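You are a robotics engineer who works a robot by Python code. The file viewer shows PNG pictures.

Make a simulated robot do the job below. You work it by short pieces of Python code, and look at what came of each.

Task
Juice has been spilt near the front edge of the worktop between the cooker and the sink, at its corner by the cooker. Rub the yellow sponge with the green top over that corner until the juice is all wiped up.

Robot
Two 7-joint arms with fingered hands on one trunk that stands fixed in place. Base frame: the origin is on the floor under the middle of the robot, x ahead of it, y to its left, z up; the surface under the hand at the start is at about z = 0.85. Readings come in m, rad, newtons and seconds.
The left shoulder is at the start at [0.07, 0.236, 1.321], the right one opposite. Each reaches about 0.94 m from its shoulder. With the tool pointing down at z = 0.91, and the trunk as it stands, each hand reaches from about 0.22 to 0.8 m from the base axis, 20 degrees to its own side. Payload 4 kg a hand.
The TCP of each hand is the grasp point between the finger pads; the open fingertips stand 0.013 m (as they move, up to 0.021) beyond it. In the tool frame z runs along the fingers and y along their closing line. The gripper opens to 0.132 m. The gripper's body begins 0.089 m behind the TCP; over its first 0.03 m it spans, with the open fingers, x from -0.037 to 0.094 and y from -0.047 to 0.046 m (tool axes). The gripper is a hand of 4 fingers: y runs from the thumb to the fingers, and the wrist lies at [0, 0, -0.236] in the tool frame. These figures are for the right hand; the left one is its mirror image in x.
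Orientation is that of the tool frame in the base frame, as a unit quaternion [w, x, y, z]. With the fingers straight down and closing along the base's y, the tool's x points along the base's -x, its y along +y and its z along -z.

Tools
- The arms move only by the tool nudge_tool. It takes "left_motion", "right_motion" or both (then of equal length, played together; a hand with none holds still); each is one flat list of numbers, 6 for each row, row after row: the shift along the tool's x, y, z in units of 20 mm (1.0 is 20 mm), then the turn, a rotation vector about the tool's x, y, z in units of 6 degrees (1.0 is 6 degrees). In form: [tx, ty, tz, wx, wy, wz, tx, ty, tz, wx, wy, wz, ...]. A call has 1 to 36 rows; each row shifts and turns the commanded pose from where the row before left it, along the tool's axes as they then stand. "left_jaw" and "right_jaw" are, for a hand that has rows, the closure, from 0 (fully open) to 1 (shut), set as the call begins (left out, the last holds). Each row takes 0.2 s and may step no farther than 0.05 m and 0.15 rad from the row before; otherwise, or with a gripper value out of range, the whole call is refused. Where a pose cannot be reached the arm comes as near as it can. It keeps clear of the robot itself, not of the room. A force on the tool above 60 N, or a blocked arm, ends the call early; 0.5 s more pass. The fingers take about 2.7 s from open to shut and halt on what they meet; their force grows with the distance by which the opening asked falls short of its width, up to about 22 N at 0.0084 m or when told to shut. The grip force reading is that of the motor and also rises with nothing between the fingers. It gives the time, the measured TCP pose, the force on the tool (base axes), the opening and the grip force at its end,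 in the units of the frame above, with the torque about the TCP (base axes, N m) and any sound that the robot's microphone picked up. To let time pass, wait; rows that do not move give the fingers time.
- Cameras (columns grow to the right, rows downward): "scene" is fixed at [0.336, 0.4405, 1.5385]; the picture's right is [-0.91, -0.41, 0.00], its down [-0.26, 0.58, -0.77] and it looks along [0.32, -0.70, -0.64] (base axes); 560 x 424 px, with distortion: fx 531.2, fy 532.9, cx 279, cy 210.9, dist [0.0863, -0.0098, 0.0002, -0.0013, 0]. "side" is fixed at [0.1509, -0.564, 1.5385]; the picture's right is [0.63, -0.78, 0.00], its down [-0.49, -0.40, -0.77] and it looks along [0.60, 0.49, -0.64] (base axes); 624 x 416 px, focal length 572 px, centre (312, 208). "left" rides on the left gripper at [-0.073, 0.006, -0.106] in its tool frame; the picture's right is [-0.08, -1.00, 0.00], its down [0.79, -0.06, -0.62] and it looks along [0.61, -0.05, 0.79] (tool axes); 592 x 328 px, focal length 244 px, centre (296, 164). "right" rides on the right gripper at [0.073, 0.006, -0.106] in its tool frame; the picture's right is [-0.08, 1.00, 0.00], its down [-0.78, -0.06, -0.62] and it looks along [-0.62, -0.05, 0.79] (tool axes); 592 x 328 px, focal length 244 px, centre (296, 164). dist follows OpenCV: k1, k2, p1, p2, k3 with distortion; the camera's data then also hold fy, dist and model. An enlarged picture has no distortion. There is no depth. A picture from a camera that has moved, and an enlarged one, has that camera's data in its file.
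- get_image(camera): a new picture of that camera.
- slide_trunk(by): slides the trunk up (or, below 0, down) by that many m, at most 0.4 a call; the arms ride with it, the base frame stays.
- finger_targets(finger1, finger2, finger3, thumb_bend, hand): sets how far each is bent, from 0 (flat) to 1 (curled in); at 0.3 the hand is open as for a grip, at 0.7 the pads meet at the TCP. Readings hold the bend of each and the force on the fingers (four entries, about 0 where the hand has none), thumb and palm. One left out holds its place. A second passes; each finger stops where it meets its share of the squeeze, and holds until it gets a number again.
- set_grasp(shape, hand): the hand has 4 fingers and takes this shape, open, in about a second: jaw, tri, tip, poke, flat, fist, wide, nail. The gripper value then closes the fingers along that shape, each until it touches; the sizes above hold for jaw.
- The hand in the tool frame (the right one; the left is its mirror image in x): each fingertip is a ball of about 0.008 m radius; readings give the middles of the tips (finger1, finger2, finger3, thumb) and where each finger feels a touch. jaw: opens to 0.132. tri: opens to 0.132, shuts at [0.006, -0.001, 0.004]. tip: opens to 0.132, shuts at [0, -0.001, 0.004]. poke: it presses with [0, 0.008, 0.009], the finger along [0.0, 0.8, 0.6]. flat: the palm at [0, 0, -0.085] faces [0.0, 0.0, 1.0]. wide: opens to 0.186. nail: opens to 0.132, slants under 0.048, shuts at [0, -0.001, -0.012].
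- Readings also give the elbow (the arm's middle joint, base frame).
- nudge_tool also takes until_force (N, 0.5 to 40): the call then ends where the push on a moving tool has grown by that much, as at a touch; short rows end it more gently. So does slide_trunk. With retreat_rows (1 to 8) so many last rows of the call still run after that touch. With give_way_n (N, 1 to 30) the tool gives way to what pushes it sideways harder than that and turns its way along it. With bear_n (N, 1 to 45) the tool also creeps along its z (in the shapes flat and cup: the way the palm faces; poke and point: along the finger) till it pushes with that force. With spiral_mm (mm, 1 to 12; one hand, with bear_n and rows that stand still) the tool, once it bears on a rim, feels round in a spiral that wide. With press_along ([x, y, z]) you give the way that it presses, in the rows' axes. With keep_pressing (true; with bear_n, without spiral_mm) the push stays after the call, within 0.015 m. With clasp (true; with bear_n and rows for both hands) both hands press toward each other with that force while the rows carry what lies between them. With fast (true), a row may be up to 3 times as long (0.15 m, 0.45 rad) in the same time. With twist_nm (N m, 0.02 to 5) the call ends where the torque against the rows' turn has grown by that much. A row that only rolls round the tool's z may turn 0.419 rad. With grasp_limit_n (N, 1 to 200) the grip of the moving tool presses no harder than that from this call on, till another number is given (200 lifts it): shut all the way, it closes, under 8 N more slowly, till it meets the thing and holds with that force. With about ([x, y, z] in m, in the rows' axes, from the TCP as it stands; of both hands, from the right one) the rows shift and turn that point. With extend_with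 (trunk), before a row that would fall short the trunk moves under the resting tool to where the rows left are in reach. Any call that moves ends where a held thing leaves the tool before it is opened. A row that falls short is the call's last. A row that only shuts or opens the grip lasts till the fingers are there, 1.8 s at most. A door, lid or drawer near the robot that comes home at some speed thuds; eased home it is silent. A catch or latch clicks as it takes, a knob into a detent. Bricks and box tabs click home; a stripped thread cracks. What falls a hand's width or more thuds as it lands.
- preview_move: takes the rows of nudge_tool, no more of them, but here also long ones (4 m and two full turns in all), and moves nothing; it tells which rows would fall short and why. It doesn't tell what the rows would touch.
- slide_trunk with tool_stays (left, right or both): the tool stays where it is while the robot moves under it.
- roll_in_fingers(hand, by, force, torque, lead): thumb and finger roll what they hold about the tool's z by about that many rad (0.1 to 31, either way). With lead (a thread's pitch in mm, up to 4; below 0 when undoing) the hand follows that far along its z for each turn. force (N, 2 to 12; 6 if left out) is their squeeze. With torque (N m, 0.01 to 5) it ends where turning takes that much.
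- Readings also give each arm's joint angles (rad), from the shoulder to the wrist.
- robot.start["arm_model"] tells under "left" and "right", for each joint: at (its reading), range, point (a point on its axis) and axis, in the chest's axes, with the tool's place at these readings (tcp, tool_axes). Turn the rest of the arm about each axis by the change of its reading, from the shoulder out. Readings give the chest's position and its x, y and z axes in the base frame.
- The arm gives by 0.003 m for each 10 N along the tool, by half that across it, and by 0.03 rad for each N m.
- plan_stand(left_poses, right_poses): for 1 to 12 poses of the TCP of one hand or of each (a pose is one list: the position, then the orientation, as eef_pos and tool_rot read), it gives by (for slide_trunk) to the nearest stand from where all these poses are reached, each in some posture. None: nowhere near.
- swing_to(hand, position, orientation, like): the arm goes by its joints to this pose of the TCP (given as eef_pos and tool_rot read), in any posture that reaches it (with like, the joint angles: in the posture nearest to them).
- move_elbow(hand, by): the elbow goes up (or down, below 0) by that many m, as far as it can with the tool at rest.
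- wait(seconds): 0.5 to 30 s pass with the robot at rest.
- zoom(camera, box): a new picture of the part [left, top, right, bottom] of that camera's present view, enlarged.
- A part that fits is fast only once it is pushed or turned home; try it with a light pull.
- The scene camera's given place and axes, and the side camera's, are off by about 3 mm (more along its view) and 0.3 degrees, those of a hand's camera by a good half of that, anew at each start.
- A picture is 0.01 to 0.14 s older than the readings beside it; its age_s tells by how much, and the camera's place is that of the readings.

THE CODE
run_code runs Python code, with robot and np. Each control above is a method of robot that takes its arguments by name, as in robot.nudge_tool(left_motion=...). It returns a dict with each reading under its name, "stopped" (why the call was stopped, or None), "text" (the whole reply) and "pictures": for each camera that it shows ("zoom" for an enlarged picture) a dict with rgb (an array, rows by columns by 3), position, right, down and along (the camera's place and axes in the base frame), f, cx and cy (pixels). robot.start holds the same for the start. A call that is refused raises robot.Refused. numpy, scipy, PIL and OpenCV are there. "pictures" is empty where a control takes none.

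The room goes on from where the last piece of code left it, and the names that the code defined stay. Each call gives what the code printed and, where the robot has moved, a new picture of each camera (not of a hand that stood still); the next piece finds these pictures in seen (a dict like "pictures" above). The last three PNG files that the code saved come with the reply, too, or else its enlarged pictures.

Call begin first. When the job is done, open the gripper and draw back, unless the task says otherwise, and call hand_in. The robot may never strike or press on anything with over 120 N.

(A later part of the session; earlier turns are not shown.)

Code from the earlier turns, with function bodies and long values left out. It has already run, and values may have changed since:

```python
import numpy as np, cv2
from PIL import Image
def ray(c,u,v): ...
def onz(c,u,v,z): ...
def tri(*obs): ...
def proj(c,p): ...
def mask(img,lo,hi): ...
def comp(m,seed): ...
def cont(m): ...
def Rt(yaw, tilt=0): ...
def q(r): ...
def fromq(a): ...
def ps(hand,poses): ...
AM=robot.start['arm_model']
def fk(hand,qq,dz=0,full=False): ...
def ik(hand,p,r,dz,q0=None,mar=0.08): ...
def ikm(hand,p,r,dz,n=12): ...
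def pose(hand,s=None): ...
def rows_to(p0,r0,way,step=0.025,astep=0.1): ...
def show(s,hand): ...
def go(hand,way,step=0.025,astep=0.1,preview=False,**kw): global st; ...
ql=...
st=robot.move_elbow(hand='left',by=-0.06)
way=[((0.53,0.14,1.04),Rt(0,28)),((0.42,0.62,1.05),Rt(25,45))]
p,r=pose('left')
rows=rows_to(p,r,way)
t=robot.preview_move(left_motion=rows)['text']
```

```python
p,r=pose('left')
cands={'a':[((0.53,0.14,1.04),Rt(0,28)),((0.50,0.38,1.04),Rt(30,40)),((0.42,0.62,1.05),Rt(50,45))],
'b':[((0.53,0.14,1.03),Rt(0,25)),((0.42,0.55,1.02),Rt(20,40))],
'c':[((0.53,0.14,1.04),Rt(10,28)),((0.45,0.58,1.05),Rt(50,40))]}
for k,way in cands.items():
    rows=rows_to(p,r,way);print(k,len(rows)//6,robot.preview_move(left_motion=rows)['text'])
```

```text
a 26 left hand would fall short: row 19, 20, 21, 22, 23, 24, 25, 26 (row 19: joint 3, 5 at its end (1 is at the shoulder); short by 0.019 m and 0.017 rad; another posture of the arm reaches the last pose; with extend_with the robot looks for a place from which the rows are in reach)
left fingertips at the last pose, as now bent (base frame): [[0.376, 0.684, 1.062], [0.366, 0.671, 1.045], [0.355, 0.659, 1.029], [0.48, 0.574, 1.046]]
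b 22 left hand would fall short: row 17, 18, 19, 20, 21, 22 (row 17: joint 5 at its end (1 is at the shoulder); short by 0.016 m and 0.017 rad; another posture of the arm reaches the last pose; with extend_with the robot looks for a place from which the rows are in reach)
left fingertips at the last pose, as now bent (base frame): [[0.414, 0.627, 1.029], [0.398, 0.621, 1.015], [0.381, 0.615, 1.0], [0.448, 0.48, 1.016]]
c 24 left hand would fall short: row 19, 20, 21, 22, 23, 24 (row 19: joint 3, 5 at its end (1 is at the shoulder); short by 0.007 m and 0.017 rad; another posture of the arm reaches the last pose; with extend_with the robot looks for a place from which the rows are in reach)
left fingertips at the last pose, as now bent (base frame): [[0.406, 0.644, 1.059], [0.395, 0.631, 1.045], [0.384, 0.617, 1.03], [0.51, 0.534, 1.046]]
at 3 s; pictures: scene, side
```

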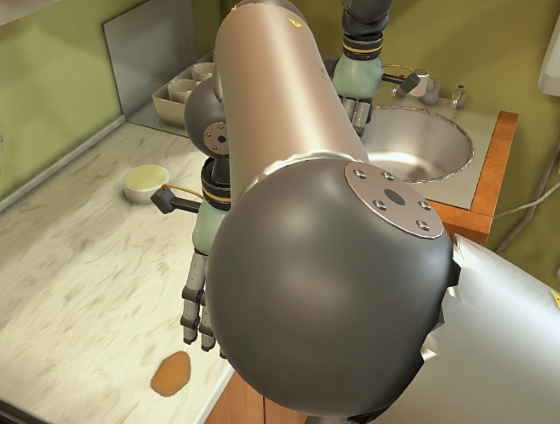

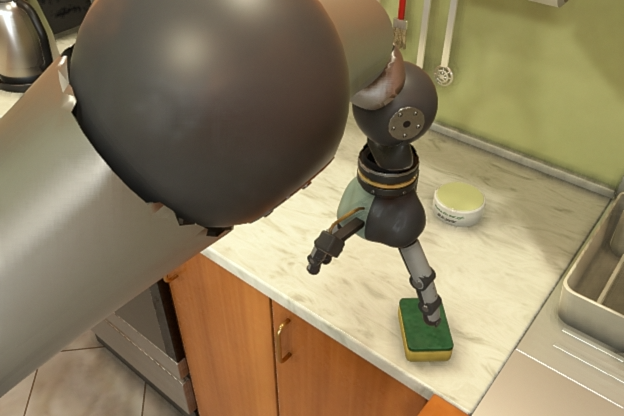

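```python
rows=rows_to(p,r,cands['c'])[:18*6]
st=robot.nudge_tool(left_motion=rows);show(st,'left')
```

```text
t 7.4 stopped None | left p [0.4753 0.4355 1.0486] yaw 36.7 tilt 36.1 roll 0.9 F [0.7, 0.3, 0.3] T [0.04, 0.02, -0.02] w 0.1319 gf 0.2
   q [2.676, 1.157, -2.498, 2.363, -1.477, -0.276, -1.464] elbow [0.1612, 0.5452, 1.347] chest [0.004, 0.0002, 1.2198] ff [0.0, 0.0, 0.1, 0.0, 0.0, 0.0]
at 7 s; pictures: scene, left, side
```

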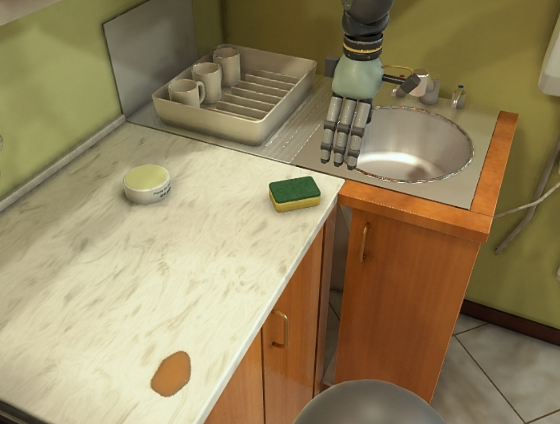

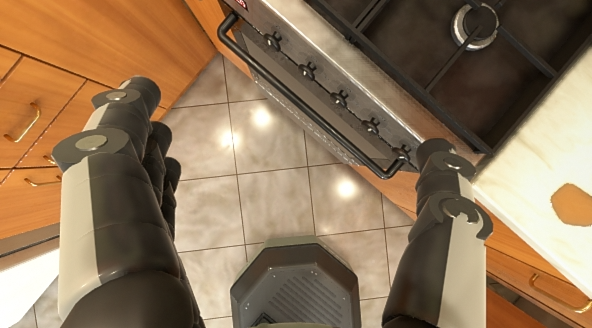

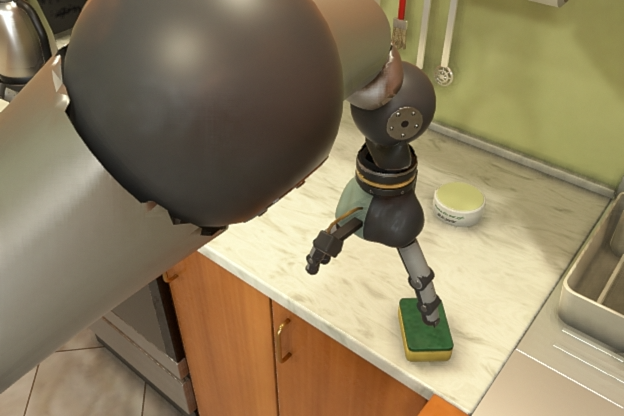

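```python
za=robot.zoom(camera='scene',box=[330,0,560,170])
for tilt in (0,15,20):
    poses=[[0.666,-0.357,0.875]+q(Rt(40.6,tilt))]+[[x,y,0.875]+q(Rt(35,tilt)) for x,y in [(0.65,0.04),(0.68,0.04),(0.68,0.125),(0.65,0.125)]]
    print(tilt,ps('right',poses))
```

```text
0 by: None
15 by: -0.1
20 by: -0.1
at 7 s; pictures: scene, side, 076_zoom.png
```

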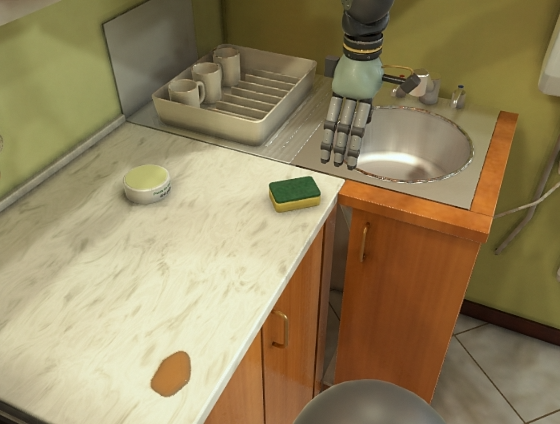

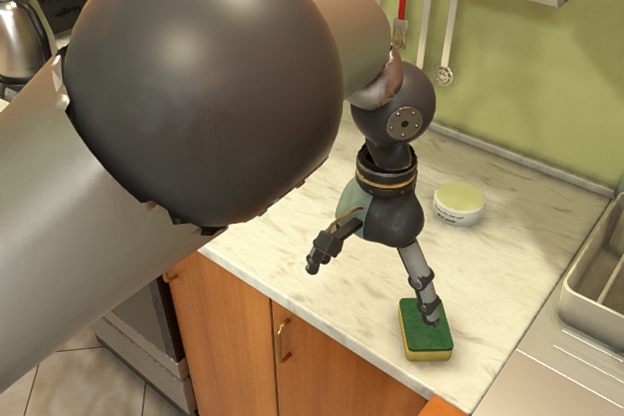

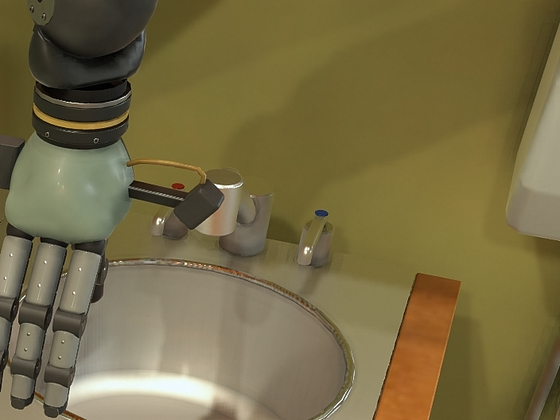

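```python
tgt=np.array([0.57,-0.36,1.08]);rt=Rt(30,15)
x,e=ik('right',tgt,rt,-0.1,np.array([2.1,0.8,-2.2,1.6,-1.1,0.4,0.2]));print(x,e)
q0=np.array(st['right_joint angles'])
for s in np.linspace(0,1,11):
    qq=q0+(x-q0)*s;pts=fk('right',qq,-0.1,True);print('%.1f'%s,fk('right',qq,-0.1)[0],'wrist',pts[5],'elbow',pts[3])
try:
    st=robot.swing_to(hand='right',position=tgt.tolist(),orientation=q(rt),like=x.tolist());show(st,'right');print(st['text'][:600])
except robot.Refused as e: print('refused',e)
```

```text
[ 2.3609  0.9806 -2.1941  1.7047 -1.3053  0.3815  0.1724] 1.8322137878666038e-06
0.0 [ 0.5512 -0.3362  1.048 ] wrist [ 0.5511 -0.3361  1.2843] elbow [ 0.2731 -0.4181  1.438 ]
0.1 [ 0.5261 -0.4632  1.1043] wrist [ 0.495  -0.4586  1.3385] elbow [ 0.1891 -0.4677  1.4525]
0.2 [ 0.4765 -0.55    1.1159] wrist [ 0.4235 -0.5552  1.3461] elbow [ 0.1131 -0.5103  1.4315]
0.3 [ 0.4359 -0.5888  1.0864] wrist [ 0.3666 -0.6169  1.3105] elbow [ 0.06   -0.5441  1.3834]
0.4 [ 0.4239 -0.581   1.0374] wrist [ 0.3446 -0.6401  1.2521] elbow [ 0.0389 -0.5678  1.3224]
0.5 [ 0.4409 -0.5366  0.9942] wrist [ 0.3605 -0.6275  1.197 ] elbow [ 0.0511 -0.581   1.2653]
0.6 [ 0.474  -0.4719  0.9722] wrist [ 0.4025 -0.5871  1.1658] elbow [ 0.0899 -0.5837  1.2273]
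0.7 [ 0.5082 -0.4061  0.9738] wrist [ 0.4518 -0.5306  1.1666] elbow [ 0.1426 -0.5767  1.2185]
0.8 [ 0.5355 -0.3577  0.9935] wrist [ 0.4921 -0.4713  1.1961] elbow [ 0.1934 -0.5611  1.2416]
0.9 [ 0.5559 -0.3402  1.0277] wrist [ 0.5147 -0.4215  1.2457] elbow [ 0.2276 -0.5384  1.2925]
1.0 [ 0.57 -0.36  1.08] wrist [ 0.5171 -0.3906  1.3083] elbow [ 0.2339 -0.51    1.3606]
t 14.9 stopped None | right p [ 0.5698 -0.3612  1.08  ] yaw 29.7 tilt 15.2 roll 0.0 F [0.7, -0.1, 0.3] T [0.02, 0.02, 0.02] w 0.1322 gf 0.1
   q [2.398, 0.981, -2.234, 1.726, -1.283, 0.389, 0.19] elbow [0.2301, -0.507, 1.3655] chest [0.0036, -0.001, 1.219] ff [0.0, 0.0, 0.1, 0.0, 0.0, 0.1]
time_s: 14.9
left_eef_pos: [0.4753, 0.4352, 1.0487]
left_tool_rot: [0.292, -0.297, 0.903, 0.105]
left_contact_force: [0.1, 0.9, -0.2]
left_torque: [-0.02, -0.01, 0.01]
left_width: 0.1319
left_finger_force: 0.0
left_shape: jaw
left_bend: [0.3, 0.3, 0.3, 0.3]
left_finger forces: [0.0, 0.0, 0.0, 0.0, 0.0, 0.0]
left_fingertips: [[-0.0224, 0.074, 0.0044], [0.0008, 0.074, 0.0046], [0.0227, 0.074, 0.0045], [0.0, -0.0764, 0.004]]
left_joint angles: [2.688, 1.15, -2.515, 2.363, -1.468, -0.271, -1.464]
left_elbow: [0.158, 0.5487, 1.3478]
right_eef_pos: [0.5698, -0.3612, 1.08]
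right_tool_rot: [0.128, -0.
at 15 s; pictures: scene, right, side
```

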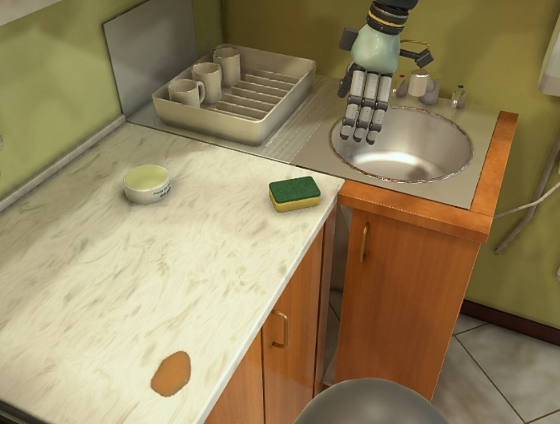

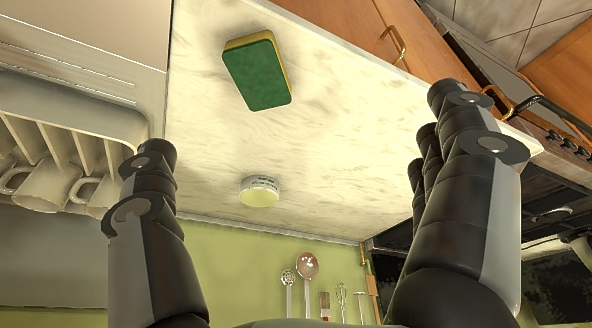

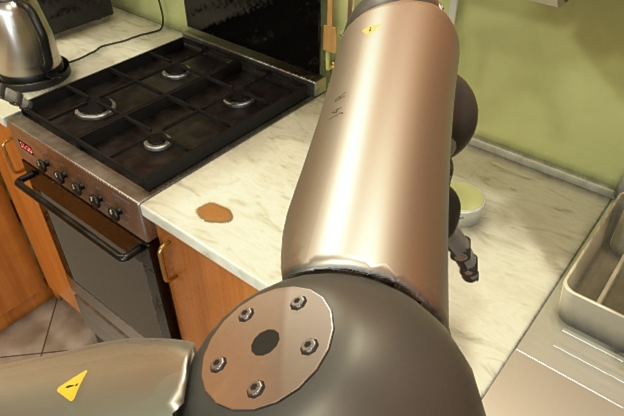

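```python
st=robot.slide_trunk(by=-0.05);show(st,'right')
p,r=pose('right')
for tilt in (12,15,18):
    way=[((0.666,-0.357,0.95),Rt(40.6,tilt)),((0.666,-0.357,0.875),None),((0.666,-0.357,0.93),None),((0.66,-0.15,0.93),None),((0.66,0.04,0.92),Rt(35,tilt)),((0.66,0.04,0.875),None),((0.65,0.13,0.875),None),((0.668,0.125,0.875),None),((0.68,0.12,0.875),None),((0.69,0.13,0.875),None),((0.69,0.05,0.875),None)]
    rows=rows_to(p,r,way,step=0.3,astep=1)
    print(tilt,robot.preview_move(right_motion=rows)['text'])
```

```text
t 16.1 stopped None | right p [ 0.5698 -0.3594  1.0295] yaw 29.7 tilt 15.2 roll 0.0 F [0.2, 0.1, -0.3] T [0.01, 0.02, 0.01] w 0.1322 gf 0.1
   q [2.396, 0.983, -2.239, 1.728, -1.278, 0.386, 0.192] elbow [0.2281, -0.5128, 1.3168] chest [0.0026, 0.0008, 1.1726] ff [0.0, 0.1, 0.0, 0.1, 0.0, 0.0]
12 right hand would fall short: row 10 (row 10: the arm would meet the robot's body; short by 0.004 m and 0.0 rad; another posture of the arm reaches the last pose; with extend_with the robot looks for a place from which the rows are in reach)
right fingertips at the last pose, as now bent (base frame): [[0.627, 0.098, 0.865], [0.645, 0.111, 0.869], [0.664, 0.124, 0.874], [0.731, -0.011, 0.87]]
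15 every row is in reach
right fingertips at the last pose, as now bent (base frame): [[0.628, 0.098, 0.864], [0.646, 0.111, 0.869], [0.664, 0.124, 0.875], [0.732, -0.011, 0.87]]
18 every row is in reach
right fingertips at the last pose, as now bent (base frame): [[0.628, 0.098, 0.862], [0.646, 0.111, 0.87], [0.664, 0.124, 0.877], [0.732, -0.011, 0.87]]
at 16 s; pictures: scene, right, left, side
```

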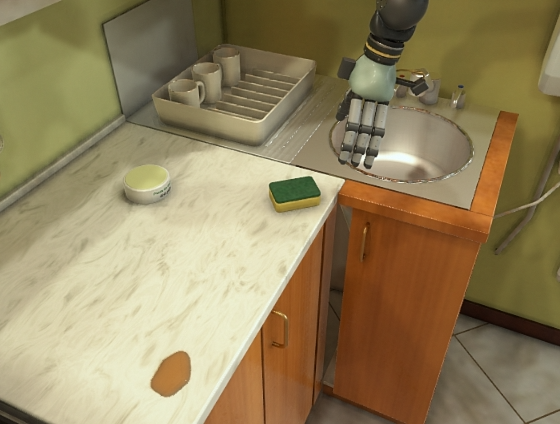

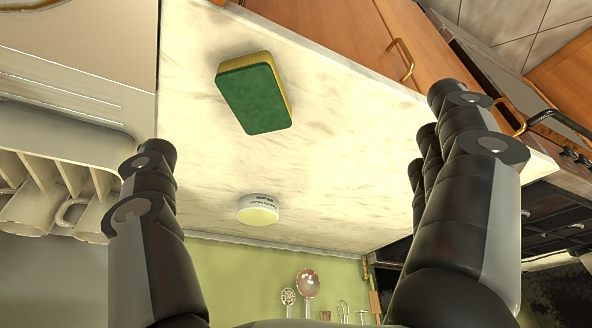

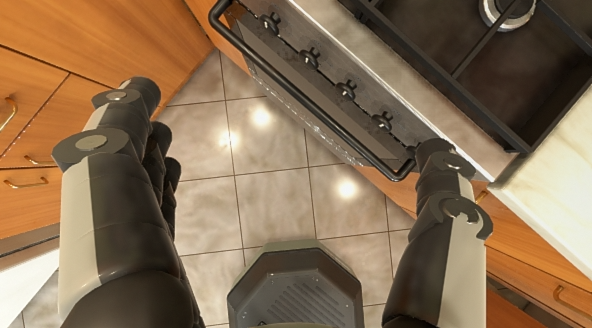

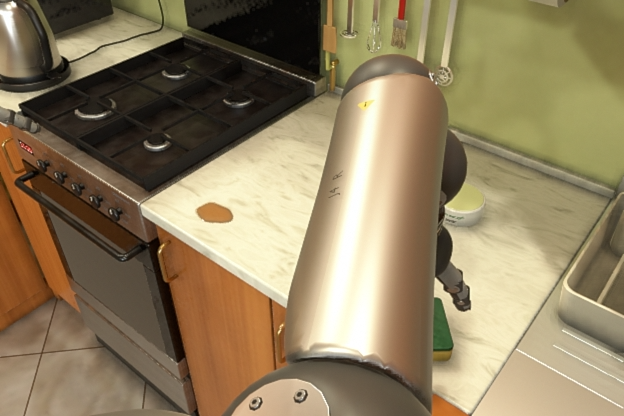

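```python
TILT=15
RG=Rt(40.6,TILT)
go('right',[((0.655,-0.366,0.96),RG)],right_jaw=0.5)
st=robot.nudge_tool(right_motion=[0.]*6*3,right_jaw=0.52);show(st,'right');print(st['right_fingertips'])
st=robot.nudge_tool(right_motion=[0.]*6*3,right_jaw=0.28);show(st,'right');print(st['right_fingertips'])
zb=robot.zoom(camera='right',box=[190,30,400,220])
```

```text
t 17.5 stopped None | right p [ 0.6542 -0.3658  0.9585] yaw 40.7 tilt 14.7 roll 0.1 F [0.4, -0.2, -0.4] T [0.02, -0.01, -0.05] w 0.0767 gf 4.8
   q [2.115, 0.799, -2.236, 1.347, -1.124, 0.464, -0.133] elbow [0.2995, -0.4663, 1.2861] chest [0.0045, -0.0003, 1.1686] ff [0.0, 0.1, 0.0, 0.0, 0.0, 0.0]
t 18.6 stopped None | right p [ 0.654  -0.3658  0.9588] yaw 40.6 tilt 14.8 roll -0.1 F [0.1, 0.0, -0.1] T [-0.03, -0.01, -0.03] w 0.0621 gf 0.0
   q [2.115, 0.801, -2.234, 1.349, -1.124, 0.463, -0.131] elbow [0.3026, -0.4695, 1.2854] chest [0.0042, -0.0003, 1.1686] ff [0.0, 0.1, 0.0, 0.1, 0.0, 0.1]
[[0.0227, 0.0392, 0.0049], [0.0001, 0.0388, 0.0046], [-0.0231, 0.0387, 0.0052], [-0.0002, -0.0409, 0.0033]]
t 20.3 stopped None | right p [ 0.654  -0.3658  0.9587] yaw 40.6 tilt 14.8 roll -0.1 F [0.0, 0.2, -0.9] T [-0.01, -0.02, -0.04] w 0.0918 gf 0.1
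   q [2.115, 0.801, -2.234, 1.349, -1.124, 0.463, -0.131] elbow [0.3026, -0.4695, 1.2854] chest [0.0042, -0.0003, 1.1686] ff [0.0, 0.1, 0.0, 0.0, 0.0, 0.1]
[[0.0226, 0.0553, 0.0049], [0.0003, 0.0556, 0.0042], [-0.023, 0.0552, 0.0055], [0.0001, -0.057, 0.0038]]
at 20 s; pictures: scene, right, side, 091_zoom.png
```

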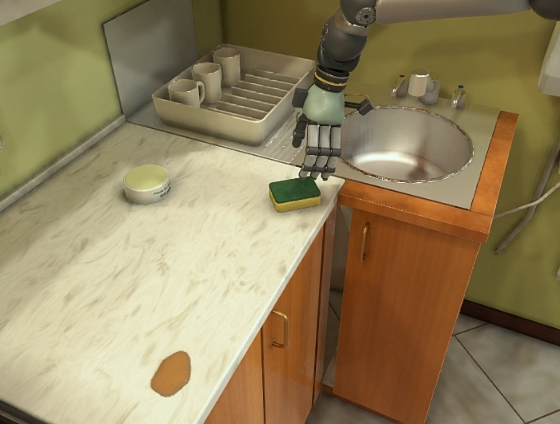

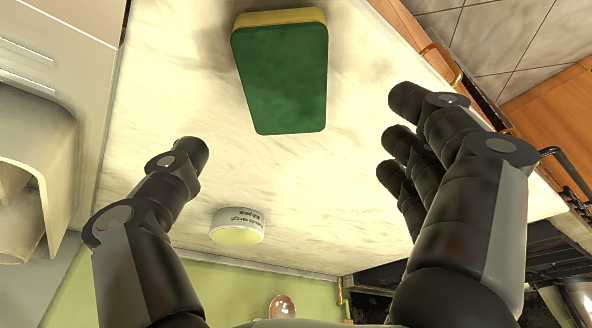

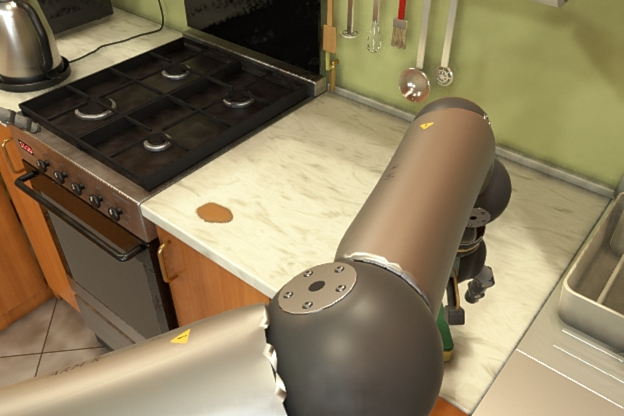

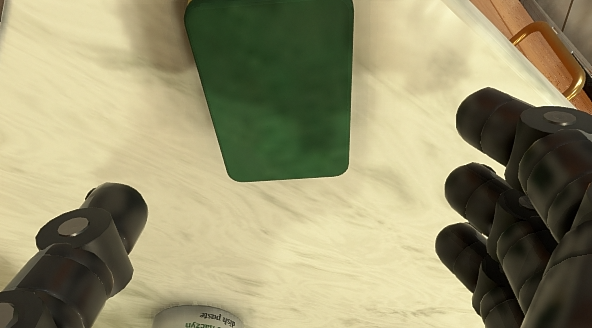

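```python
c=seen['right']
m=comp(mask(c['rgb'],(35,70,15),(90,255,220)),(285,80));cc=cont(m)
for z in (0.88,0.883,0.886,0.889):
    pts=np.array([onz(c,u,v,z) for u,v in cc])
    print(z,cv2.minAreaRect((pts[:,:2]*1000).astype(np.float32)))
im=cv2.resize(c['rgb'][0:150,200:360],None,fx=5,fy=5,interpolation=cv2.INTER_CUBIC)
a=np.radians(40.6);ex=np.array([np.cos(a),np.sin(a),0]);ey=np.array([-np.sin(a),np.cos(a),0])
for z,col in ((0.886,(255,0,0)),(0.854,(0,0,255))):
    pp=[(proj(c,np.array([0.666,-0.357,z])+sx*0.047*ex+sy*0.032*ey)-[200,0]+0.5)*5 for sx,sy in [(1,1),(1,-1),(-1,-1),(-1,1)]]
    cv2.polylines(im,[np.array(pp).astype(np.int32)],True,col,1)
Image.fromarray(im).save('a.png')
```

```text
0.88 ((674.3992919921875, -360.0529479980469), (97.8138427734375, 65.29325866699219), 40.646087646484375)
0.883 ((672.5860595703125, -361.2626037597656), (96.01690673828125, 64.0937728881836), 40.646087646484375)
0.886 ((670.7728271484375, -362.47235107421875), (94.21990203857422, 62.894222259521484), 40.64604949951172)
0.889 ((668.9595947265625, -363.68194580078125), (92.4229736328125, 61.69473648071289), 40.64614486694336)
at 20 s; pictures: a.png
```

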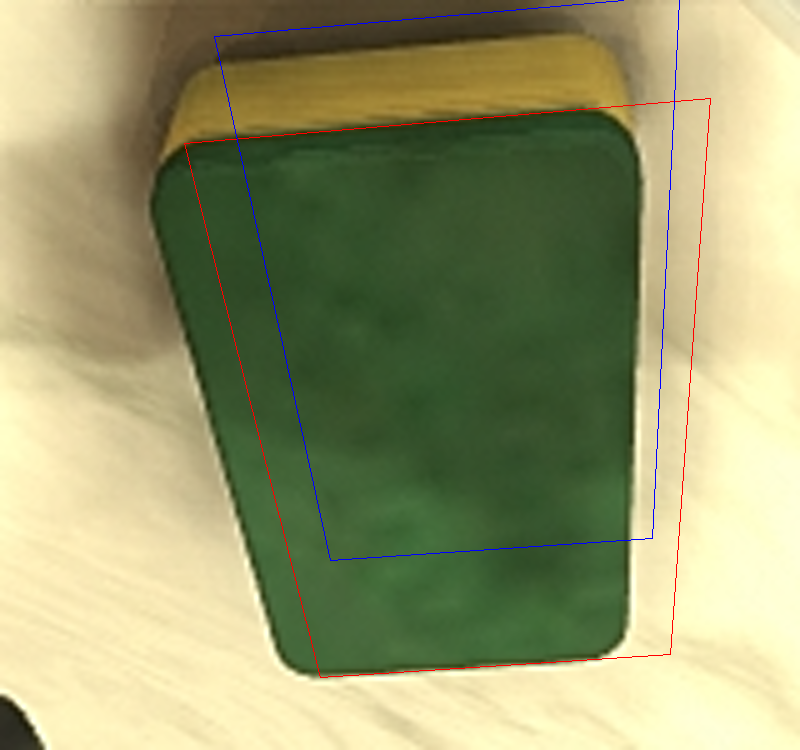

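```python
p,r=pose('right')
print([proj(c,p+r.apply(t)) for t in st['right_fingertips']])
SP=np.array([0.6695,-0.3610])
G=np.r_[SP-0.001*ex[:2],0.8795]
go('right',[(G+[0,0,0.04],RG)])
go('right',[(G,RG)],step=0.01,until_force=4)
zc=robot.zoom(camera='scene',box=[245,140,355,225])
```

```text
[array([407.8822,  97.4699]), array([400.2823, 137.7558]), array([391.533 , 169.8709]), array([193.7558, 151.5637])]
t 21.2 stopped None | right p [ 0.6703 -0.362   0.9192] yaw 40.6 tilt 14.8 roll -0.1 F [-0.2, 0.0, -0.3] T [0.02, -0.01, -0.01] w 0.0919 gf 0.0
   q [2.016, 0.766, -2.227, 1.286, -1.056, 0.443, -0.133] elbow [0.321, -0.4573, 1.2636] chest [0.0045, -0.0003, 1.1686] ff [0.0, 0.0, 0.1, 0.1, 0.0, 0.1]
t 23.4 stopped None | right p [ 0.6688 -0.3623  0.8812] yaw 41.0 tilt 15.1 roll 0.1 F [-0.3, -0.4, 0.2] T [0.02, 0.01, 0.0] w 0.0919 gf 0.1
   q [1.909, 0.794, -2.162, 1.285, -1.026, 0.377, -0.155] elbow [0.3214, -0.4636, 1.2429] chest [0.0037, 0.0004, 1.1723] ff [0.0, 0.0, 0.0, 0.0, 0.0, 0.0]
at 23 s; pictures: scene, right, side, 095_zoom.png
```

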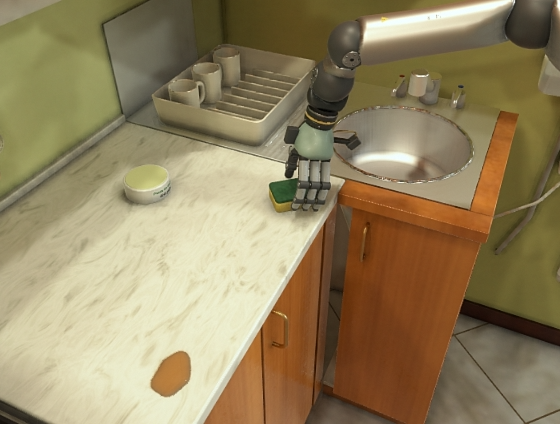

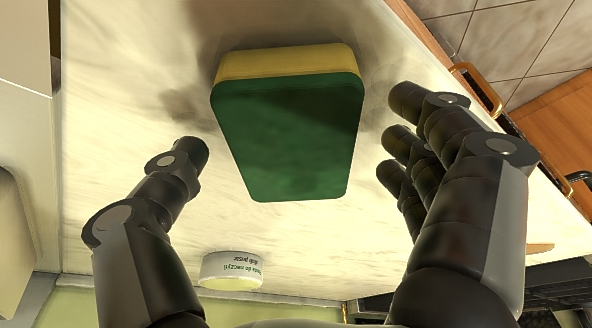

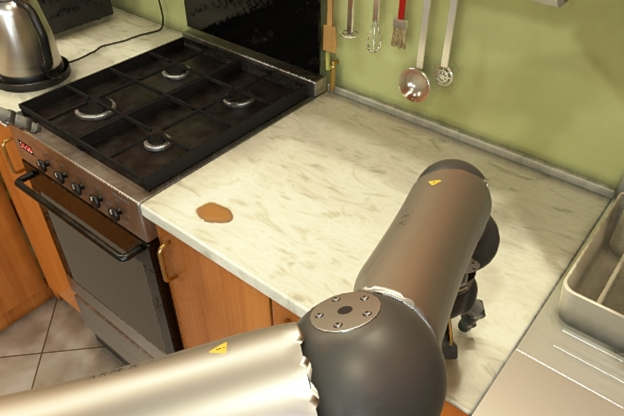

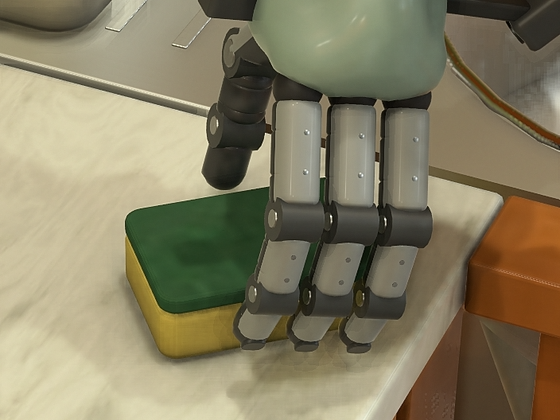

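```python
c1=c;c2=seen['right'];Zc=zc['pictures']['zoom']
m=comp(mask(c2['rgb'],(35,70,8),(90,255,220)),(290,150));cc=cont(m)
for z in (0.88,0.883,0.886,0.889):
    pts=np.array([onz(c2,u,v,z) for u,v in cc])
    print(z,cv2.minAreaRect((pts[:,:2]*1000).astype(np.float32)))
p,r=pose('right');tips=[p+r.apply(t) for t in st['right_fingertips']]
print(np.array(tips));print([proj(Zc,t) for t in tips])
print('far corners',tri((c1,262,135),(c2,256,202)),tri((c1,322,131),(c2,342,198)))
print('near bottom',tri((c1,280,9),(c2,286,46)),'near green/yellow',tri((c1,280,25),(c2,286,76)))
```

```text
0.88 ((674.9656372070312, -360.1122131347656), (100.68523406982422, 65.43190002441406), 40.44844055175781)
0.883 ((671.9633178710938, -362.3779602050781), (97.0979232788086, 63.100582122802734), 40.44843673706055)
0.886 ((668.9609375, -364.64349365234375), (93.51054382324219, 60.769264221191406), 40.44845199584961)
0.889 ((665.9586181640625, -366.9090576171875), (89.92315673828125, 58.43798065185547), 40.448429107666016)
[[ 0.617  -0.334   0.8707]
 [ 0.6329 -0.3198  0.8772]
 [ 0.6504 -0.3051  0.882 ]
 [ 0.7068 -0.4047  0.8774]]
[array([339.5158, 332.4065]), array([289.6888, 329.7671]), array([234.8121, 329.9769]), array([206.8429, 170.969 ])]
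far corners (array([ 0.7278, -0.3516,  0.8822]), [np.float64(0.0016690669802603643), np.float64(0.0016690669802603326)]) (array([ 0.6896, -0.3079,  0.8829]), [np.float64(0.00014337465466776297), np.float64(0.00014337465466757713)])
near bottom (array([ 0.6383, -0.3899,  0.851 ]), [np.float64(0.0004972166313463343), np.float64(0.0004972166313463033)]) near green/yellow (array([ 0.6391, -0.3891,  0.8734]), [np.float64(0.0007148745603087445), np.float64(0.0007148745603087371)])
at 23 s; pictures: none, as the robot has not moved
```

```python
go('right',[((0.6715,-0.3612,0.8762),RG)],step=0.005,until_force=4)
st=robot.nudge_tool(right_motion=[0.]*6*10,right_jaw=1.0,grasp_limit_n=14);show(st,'right');print(st['right_fingertips']);print(st['text'][-900:])
zc=robot.zoom(camera='scene',box=[245,140,355,225])
```

```text
t 24.1 stopped None | right p [ 0.6714 -0.3627  0.8748] yaw 40.5 tilt 15.0 roll 0.4 F [-0.3, -0.3, -1.3] T [0.01, 0.0, 0.0] w 0.0919 gf 0.1
   q [1.894, 0.785, -2.161, 1.269, -1.018, 0.377, -0.15] elbow [0.3292, -0.4652, 1.2405] chest [0.0039, 0.0004, 1.1723] ff [0.1, 0.0, 0.0, 0.0, 0.2, 0.0]
t 28.0 stopped None | right p [ 0.671  -0.3624  0.8752] yaw 40.5 tilt 15.1 roll 0.4 F [0.2, 0.7, 1.4] T [-0.03, -0.03, 0.03] w 0.0414 gf 0.1
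   q [1.895, 0.785, -2.161, 1.271, -1.018, 0.377, -0.15] elbow [0.3292, -0.4652, 1.2405] chest [0.0036, 0.0006, 1.1723] ff [0.0, 0.0, 0.0, 0.0, 0.0, 0.1]
[[0.0226, 0.0128, 0.0056], [0.0, 0.0133, 0.0062], [-0.0232, 0.0123, 0.0065], [0.0001, -0.0522, 0.0027]]
angles: [2.681, 1.15, -2.519, 2.365, -1.463, -0.281, -1.459]
left_elbow: [0.1651, 0.542, 1.3043]
right_eef_pos: [0.671, -0.3624, 0.8752]
right_tool_rot: [0.122, -0.343, 0.93, 0.049]
right_contact_force: [0.2, 0.7, 1.4]
right_mean force: [-0.17, 0.1, 0.2]
right_torque: [-0.03, -0.03, 0.03]
right_width: 0.0414
right_finger_force: 0.1
right_shape: jaw
right_bend: [0.67, 0.67, 0.67, 0.47]
right_finger forces: [0.0, 0.0, 0.0, 0.0, 0.0, 0.1]
right_fingertips: [[0.0226, 0.0128, 0.0056], [0.0, 0.0133, 0.0062], [-0.0232, 0.0123, 0.0065], [0.0001, -0.0522, 0.0027]]
right_joint angles: [1.895, 0.785, -2.161, 1.271, -1.018, 0.377, -0.15]
right_elbow: [0.3292, -0.4652, 1.2405]
right joints allow a turn about the tool's z of: [3.316, -2.967]
trunk travel left (down, up): [-0.65, 0.29]
chest position: [0.0036, 0.0006, 1.1723]
chest axes: [[1.0, 0.0, -0.0031], [0.0, 1.0, -0.0002], [0.0031, 0.0002, 1.0]]
at 28 s; pictures: scene, right, side, 099_zoom.png
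```

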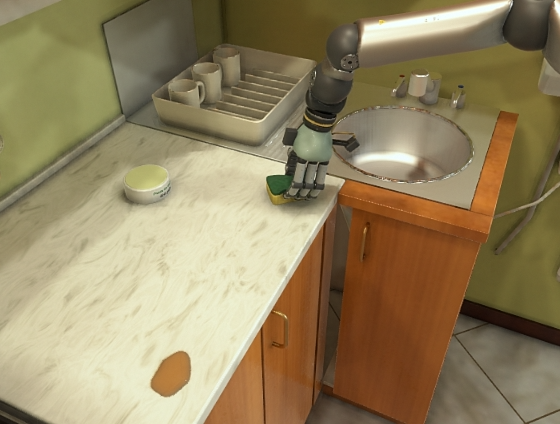

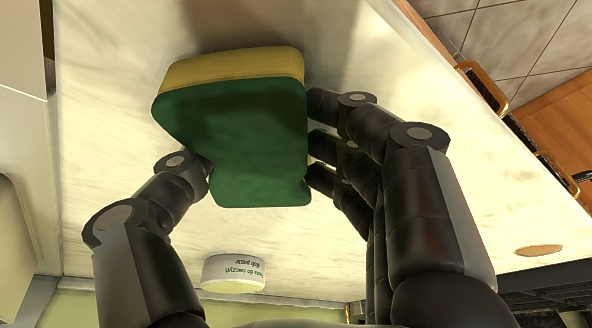

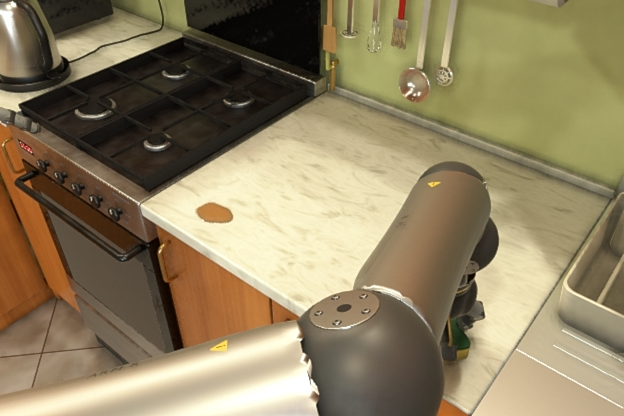

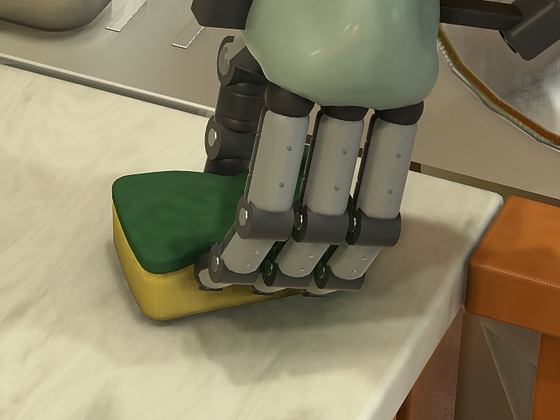

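```python
p,r=pose('right');PG=p.copy();RGm=r
go('right',[(p+[0,0,0.04],None)],step=0.008)
print(st['right_fingertips'],st['right_bend'])
st=robot.wait(seconds=1.0);show(st,'right');print(st['right_fingertips'],st['right_bend'])
zc=robot.zoom(camera='scene',box=[245,130,355,215])
```

```text
t 29.6 stopped None | right p [ 0.673 -0.36   0.917] yaw 40.5 tilt 15.1 roll 0.4 F [-0.5, 0.7, -0.1] T [0.02, -0.04, 0.01] w 0.0264 gf 14.4
   q [1.962, 0.778, -2.147, 1.265, -1.094, 0.408, -0.161] elbow [0.3248, -0.4608, 1.2588] chest [0.0037, 0.0005, 1.1723] ff [0.0, 0.1, 0.1, 0.0, 0.1, 0.0]
[[0.0235, 0.0004, 0.0053], [0.0, 0.0001, 0.0039], [-0.0234, -0.002, 0.0041], [-0.0006, -0.0426, 0.0036]] [0.73, 0.73, 0.74, 0.5]
t 30.6 stopped None | right p [ 0.6729 -0.3595  0.9172] yaw 40.5 tilt 15.1 roll 0.4 F [-0.2, -0.7, -0.6] T [-0.01, -0.03, 0.0] w 0.0245 gf 14.0
   q [1.962, 0.778, -2.147, 1.267, -1.094, 0.408, -0.159] elbow [0.3248, -0.4608, 1.2588] chest [0.0038, 0.0004, 1.1723] ff [0.0, 0.0, 0.0, 0.0, 0.1, 0.0]
[[0.0231, 0.0002, 0.0045], [0.0, -0.0006, 0.0056], [-0.0234, -0.002, 0.0041], [0.0001, -0.0417, 0.0041]] [0.73, 0.73, 0.74, 0.51]
at 31 s; pictures: scene, right, side, 103_zoom.png
```

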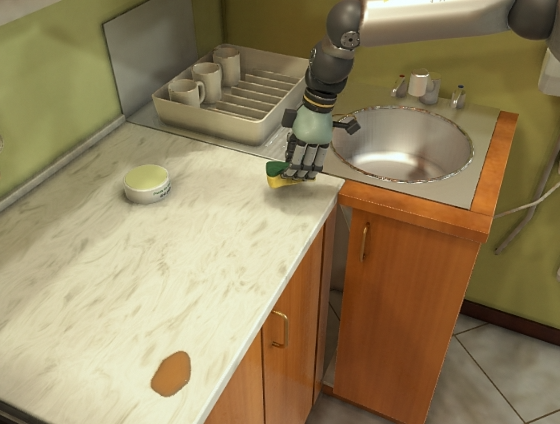

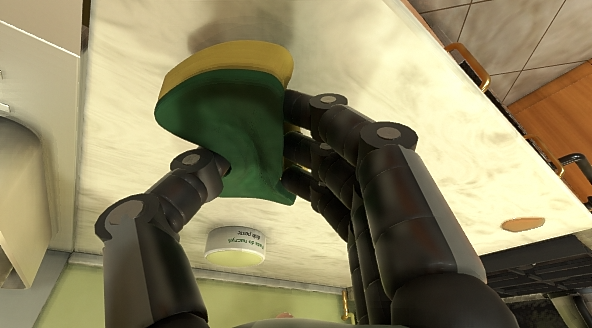

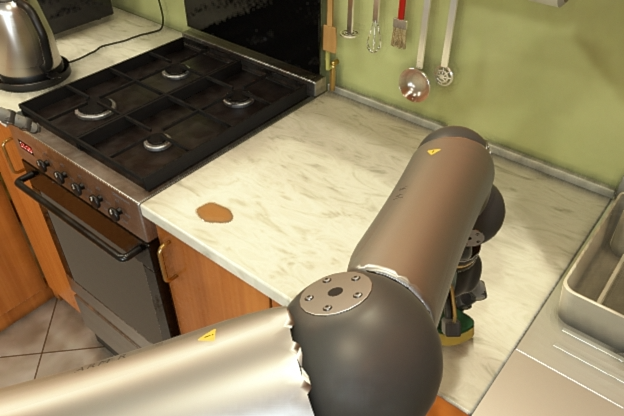

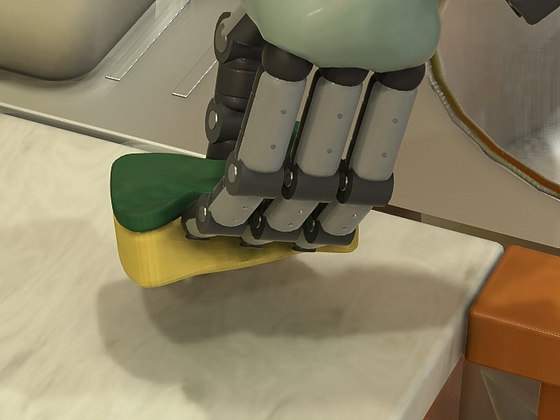

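```python
go('right',[(PG+[0,0,0.001],RGm)],step=0.008,until_force=3)
st=robot.nudge_tool(right_motion=[0.]*6*8,right_jaw=0.3);show(st,'right');print(st['right_fingertips'],st['right_bend'])
st=robot.wait(seconds=1.0)
zc=robot.zoom(camera='scene',box=[245,140,355,225])
```

```text
t 33.0 stopped stopped in row 6 (right hand): the force on the tool changed by as much as was asked; the commanded pose now lies on the row's line, as far along as the tool got | right p [ 0.6678 -0.3622  0.8799] yaw 40.5 tilt 15.1 roll 0.3 F [0.0, 0.2, 1.8] T [-0.03, -0.01, -0.02] w 0.0245 gf 14.5
   q [1.894, 0.798, -2.138, 1.279, -1.04, 0.365, -0.157] elbow [0.3251, -0.4677, 1.2413] chest [0.0035, 0.0006, 1.1723] ff [0.1, 0.0, 0.0, 0.0, 0.0, 0.0]
t 35.6 stopped None | right p [ 0.6677 -0.362   0.8799] yaw 40.5 tilt 15.1 roll 0.4 F [-0.1, -0.4, -0.3] T [-0.02, -0.02, 0.0] w 0.092 gf 0.2
   q [1.894, 0.798, -2.138, 1.281, -1.04, 0.365, -0.155] elbow [0.3251, -0.4677, 1.2413] chest [0.0037, 0.0004, 1.1723] ff [0.1, 0.1, 0.0, 0.1, 0.0, 0.1]
[[0.0229, 0.0538, 0.005], [0.0005, 0.0555, 0.0054], [-0.0236, 0.0554, 0.0051], [0.0002, -0.0559, 0.004]] [0.42, 0.42, 0.42, 0.42]
at 37 s; pictures: scene, right, side, 108_zoom.png
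```

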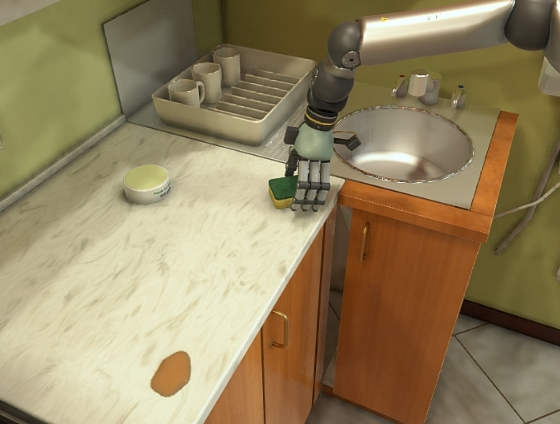

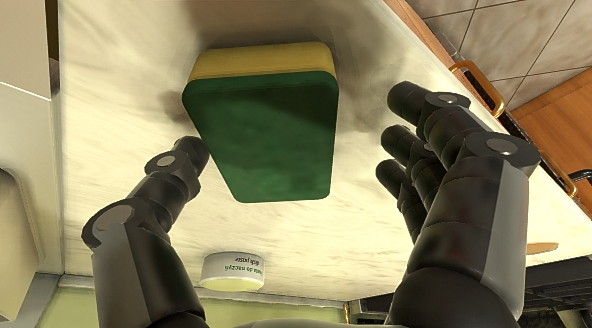

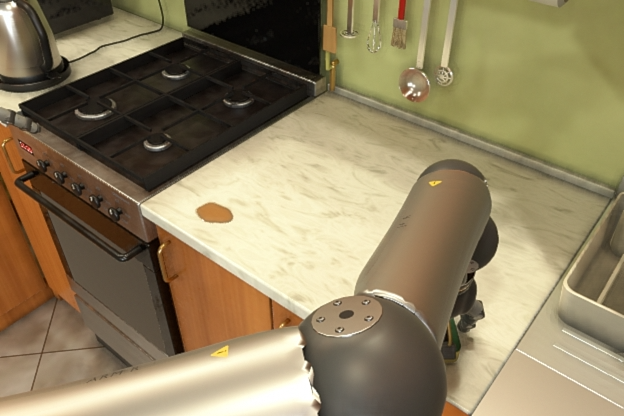

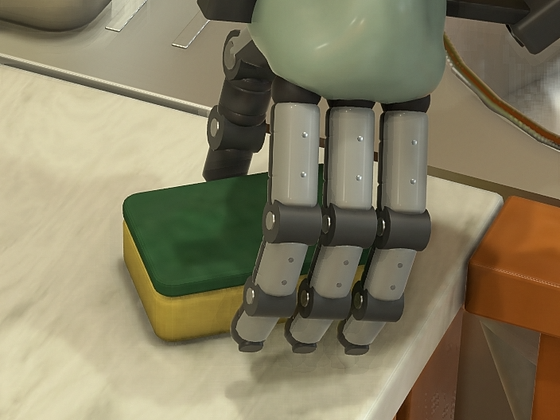

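```python
def sponge_fit(c,z=0.8825,seed=(280,150)):
    m=comp(mask(c['rgb'],(35,70,8),(90,255,220)),seed);cc=cont(m)
    pts=np.array([onz(c,u,v,z) for u,v in cc])
    return cv2.minAreaRect((pts[:,:2]*1000).astype(np.float32))
f=sponge_fit(seen['right']);print(f)
cen=np.array(f[0])/1000
yaw=f[2] if f[1][0]>f[1][1] else f[2]-90
assert abs(yaw-40)<10
RG=Rt(yaw,TILT)
go('right',[(np.r_[cen-0.002*ex[:2],0.8755],RG)],step=0.005)
for j in (0.5,0.58,0.64):
    st=robot.nudge_tool(right_motion=[0.]*6*5,right_jaw=j,grasp_limit_n=14);show(st,'right');print(st['right_fingertips'],st['right_bend'])
zc=robot.zoom(camera='scene',box=[245,140,355,225])
```

```text
((676.99755859375, -370.267578125), (97.36698913574219, 63.70918655395508), 39.77836608886719)
t 37.7 stopped None | right p [ 0.6776 -0.3722  0.8748] yaw 40.0 tilt 14.9 roll -0.0 F [-0.2, 0.2, 0.4] T [-0.04, -0.02, 0.01] w 0.0929 gf 0.0
   q [1.876, 0.778, -2.147, 1.225, -1.031, 0.377, -0.178] elbow [0.3272, -0.4617, 1.238] chest [0.0039, 0.0004, 1.1723] ff [0.0, 0.1, 0.0, 0.1, 0.0, 0.1]
t 39.8 stopped None | right p [ 0.6775 -0.3722  0.8752] yaw 40.0 tilt 14.9 roll -0.1 F [0.7, -0.5, -0.3] T [0.0, 0.01, -0.02] w 0.0659 gf 0.1
   q [1.876, 0.78, -2.147, 1.225, -1.031, 0.377, -0.178] elbow [0.3272, -0.4617, 1.238] chest [0.0038, 0.0004, 1.1723] ff [0.1, 0.0, 0.0, 0.0, 0.0, 0.0]
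[[0.0229, 0.0408, 0.0046], [-0.0001, 0.0409, 0.0053], [-0.024, 0.0406, 0.005], [-0.0002, -0.0422, 0.0032]] [0.5, 0.5, 0.5, 0.5]
t 41.7 stopped None | right p [ 0.6763 -0.3714  0.8749] yaw 40.0 tilt 14.9 roll -0.1 F [-0.2, -0.4, 0.5] T [0.03, -0.01, 0.0] w 0.0488 gf 0.4
   q [1.876, 0.78, -2.147, 1.225, -1.031, 0.377, -0.178] elbow [0.3272, -0.4617, 1.238] chest [0.0037, 0.0005, 1.1723] ff [0.0, 0.0, 0.0, 0.0, 0.0, 0.0]
[[0.023, 0.0328, 0.0061], [0.0003, 0.0329, 0.0053], [-0.0226, 0.0325, 0.0044], [0.0007, -0.035, 0.0036]] [0.55, 0.55, 0.55, 0.55]
t 42.9 stopped None | right p [ 0.6763 -0.3714  0.8748] yaw 40.0 tilt 14.9 roll -0.1 F [-0.2, 0.2, -0.7] T [0.01, -0.04, 0.05] w 0.0487 gf 2.5
   q [1.876, 0.78, -2.147, 1.225, -1.031, 0.377, -0.178] elbow [0.3272, -0.4617, 1.238] chest [0.0037, 0.0005, 1.1723] ff [0.0, 0.1, 0.1, 0.0, 0.0, 0.0]
[[0.0233, 0.0321, 0.0057], [0.0003, 0.0329, 0.0053], [-0.0237, 0.0332, 0.0057], [0.0007, -0.035, 0.0036]] [0.55, 0.55, 0.55, 0.55]
at 43 s; pictures: scene, right, side, 114_zoom.png
```

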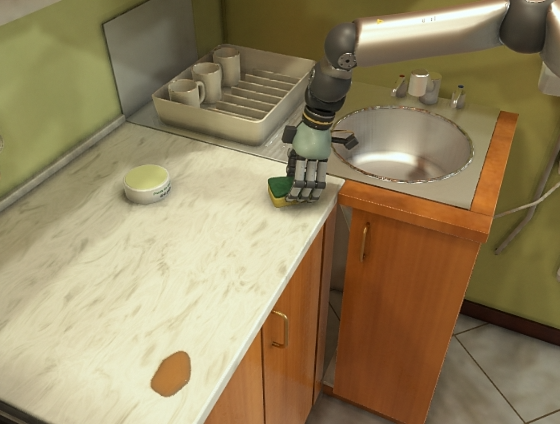

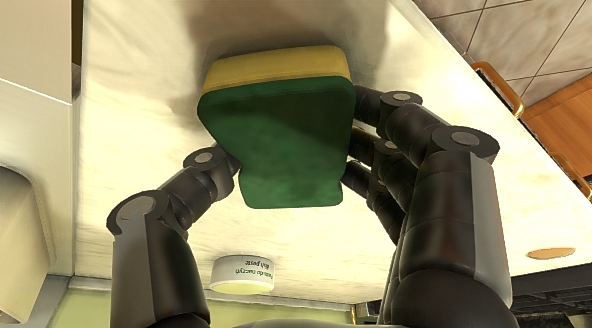

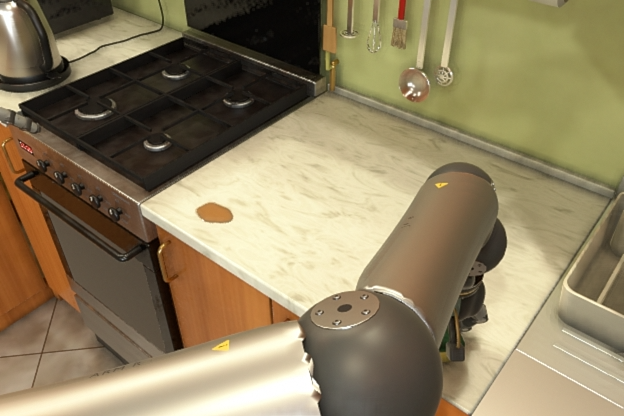

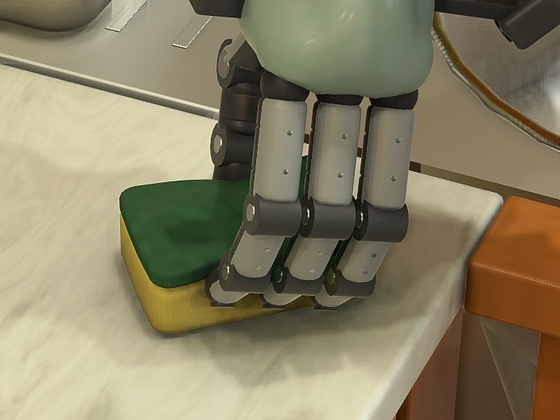

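```python
st=robot.nudge_tool(right_motion=[0.]*6*6,right_jaw=0.68,grasp_limit_n=7);show(st,'right');print(st['right_fingertips'],st['right_bend'])
PG,RGm=pose('right')
go('right',[(PG+[0,0,0.04],None)],step=0.008)
st=robot.wait(seconds=1.0);show(st,'right');print(st['right_fingertips'],st['right_bend'])
zc=robot.zoom(camera='scene',box=[245,130,355,215])
```

```text
t 44.6 stopped None | right p [ 0.6764 -0.3714  0.8749] yaw 40.0 tilt 14.9 roll -0.1 F [0.3, 0.2, 1.1] T [-0.02, 0.02, 0.02] w 0.0436 gf 4.3
   q [1.876, 0.78, -2.147, 1.225, -1.031, 0.377, -0.178] elbow [0.3272, -0.4617, 1.238] chest [0.0037, 0.0005, 1.1723] ff [0.0, 0.0, 0.1, 0.0, 0.0, 0.1]
[[0.0235, 0.0297, 0.0049], [0.0, 0.0295, 0.0048], [-0.0232, 0.0287, 0.0044], [0.0002, -0.0313, 0.0035]] [0.57, 0.56, 0.57, 0.57]
t 46.1 stopped None | right p [ 0.6762 -0.3733  0.9166] yaw 40.0 tilt 14.8 roll -0.3 F [0.5, 0.3, -0.4] T [-0.02, 0.0, 0.04] w 0.043 gf 2.1
   q [1.946, 0.775, -2.136, 1.22, -1.108, 0.41, -0.195] elbow [0.325, -0.4589, 1.2557] chest [0.0038, 0.0005, 1.1723] ff [0.0, 0.1, 0.0, 0.1, 0.1, 0.0]
t 47.2 stopped None | right p [ 0.6761 -0.3737  0.9163] yaw 40.0 tilt 15.0 roll -0.2 F [0.2, 0.2, -0.5] T [0.0, 0.01, -0.02] w 0.0432 gf 3.6
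   q [1.946, 0.775, -2.136, 1.218, -1.108, 0.408, -0.195] elbow [0.325, -0.4589, 1.2557] chest [0.0038, 0.0004, 1.1723] ff [0.0, 0.0, 0.0, 0.0, 0.0, 0.0]
[[0.0236, 0.03, 0.0057], [0.0, 0.0302, 0.0045], [-0.0232, 0.0287, 0.0044], [-0.0001, -0.0327, 0.0041]] [0.57, 0.57, 0.57, 0.57]
at 47 s; pictures: scene, right, side, 119_zoom.png
```

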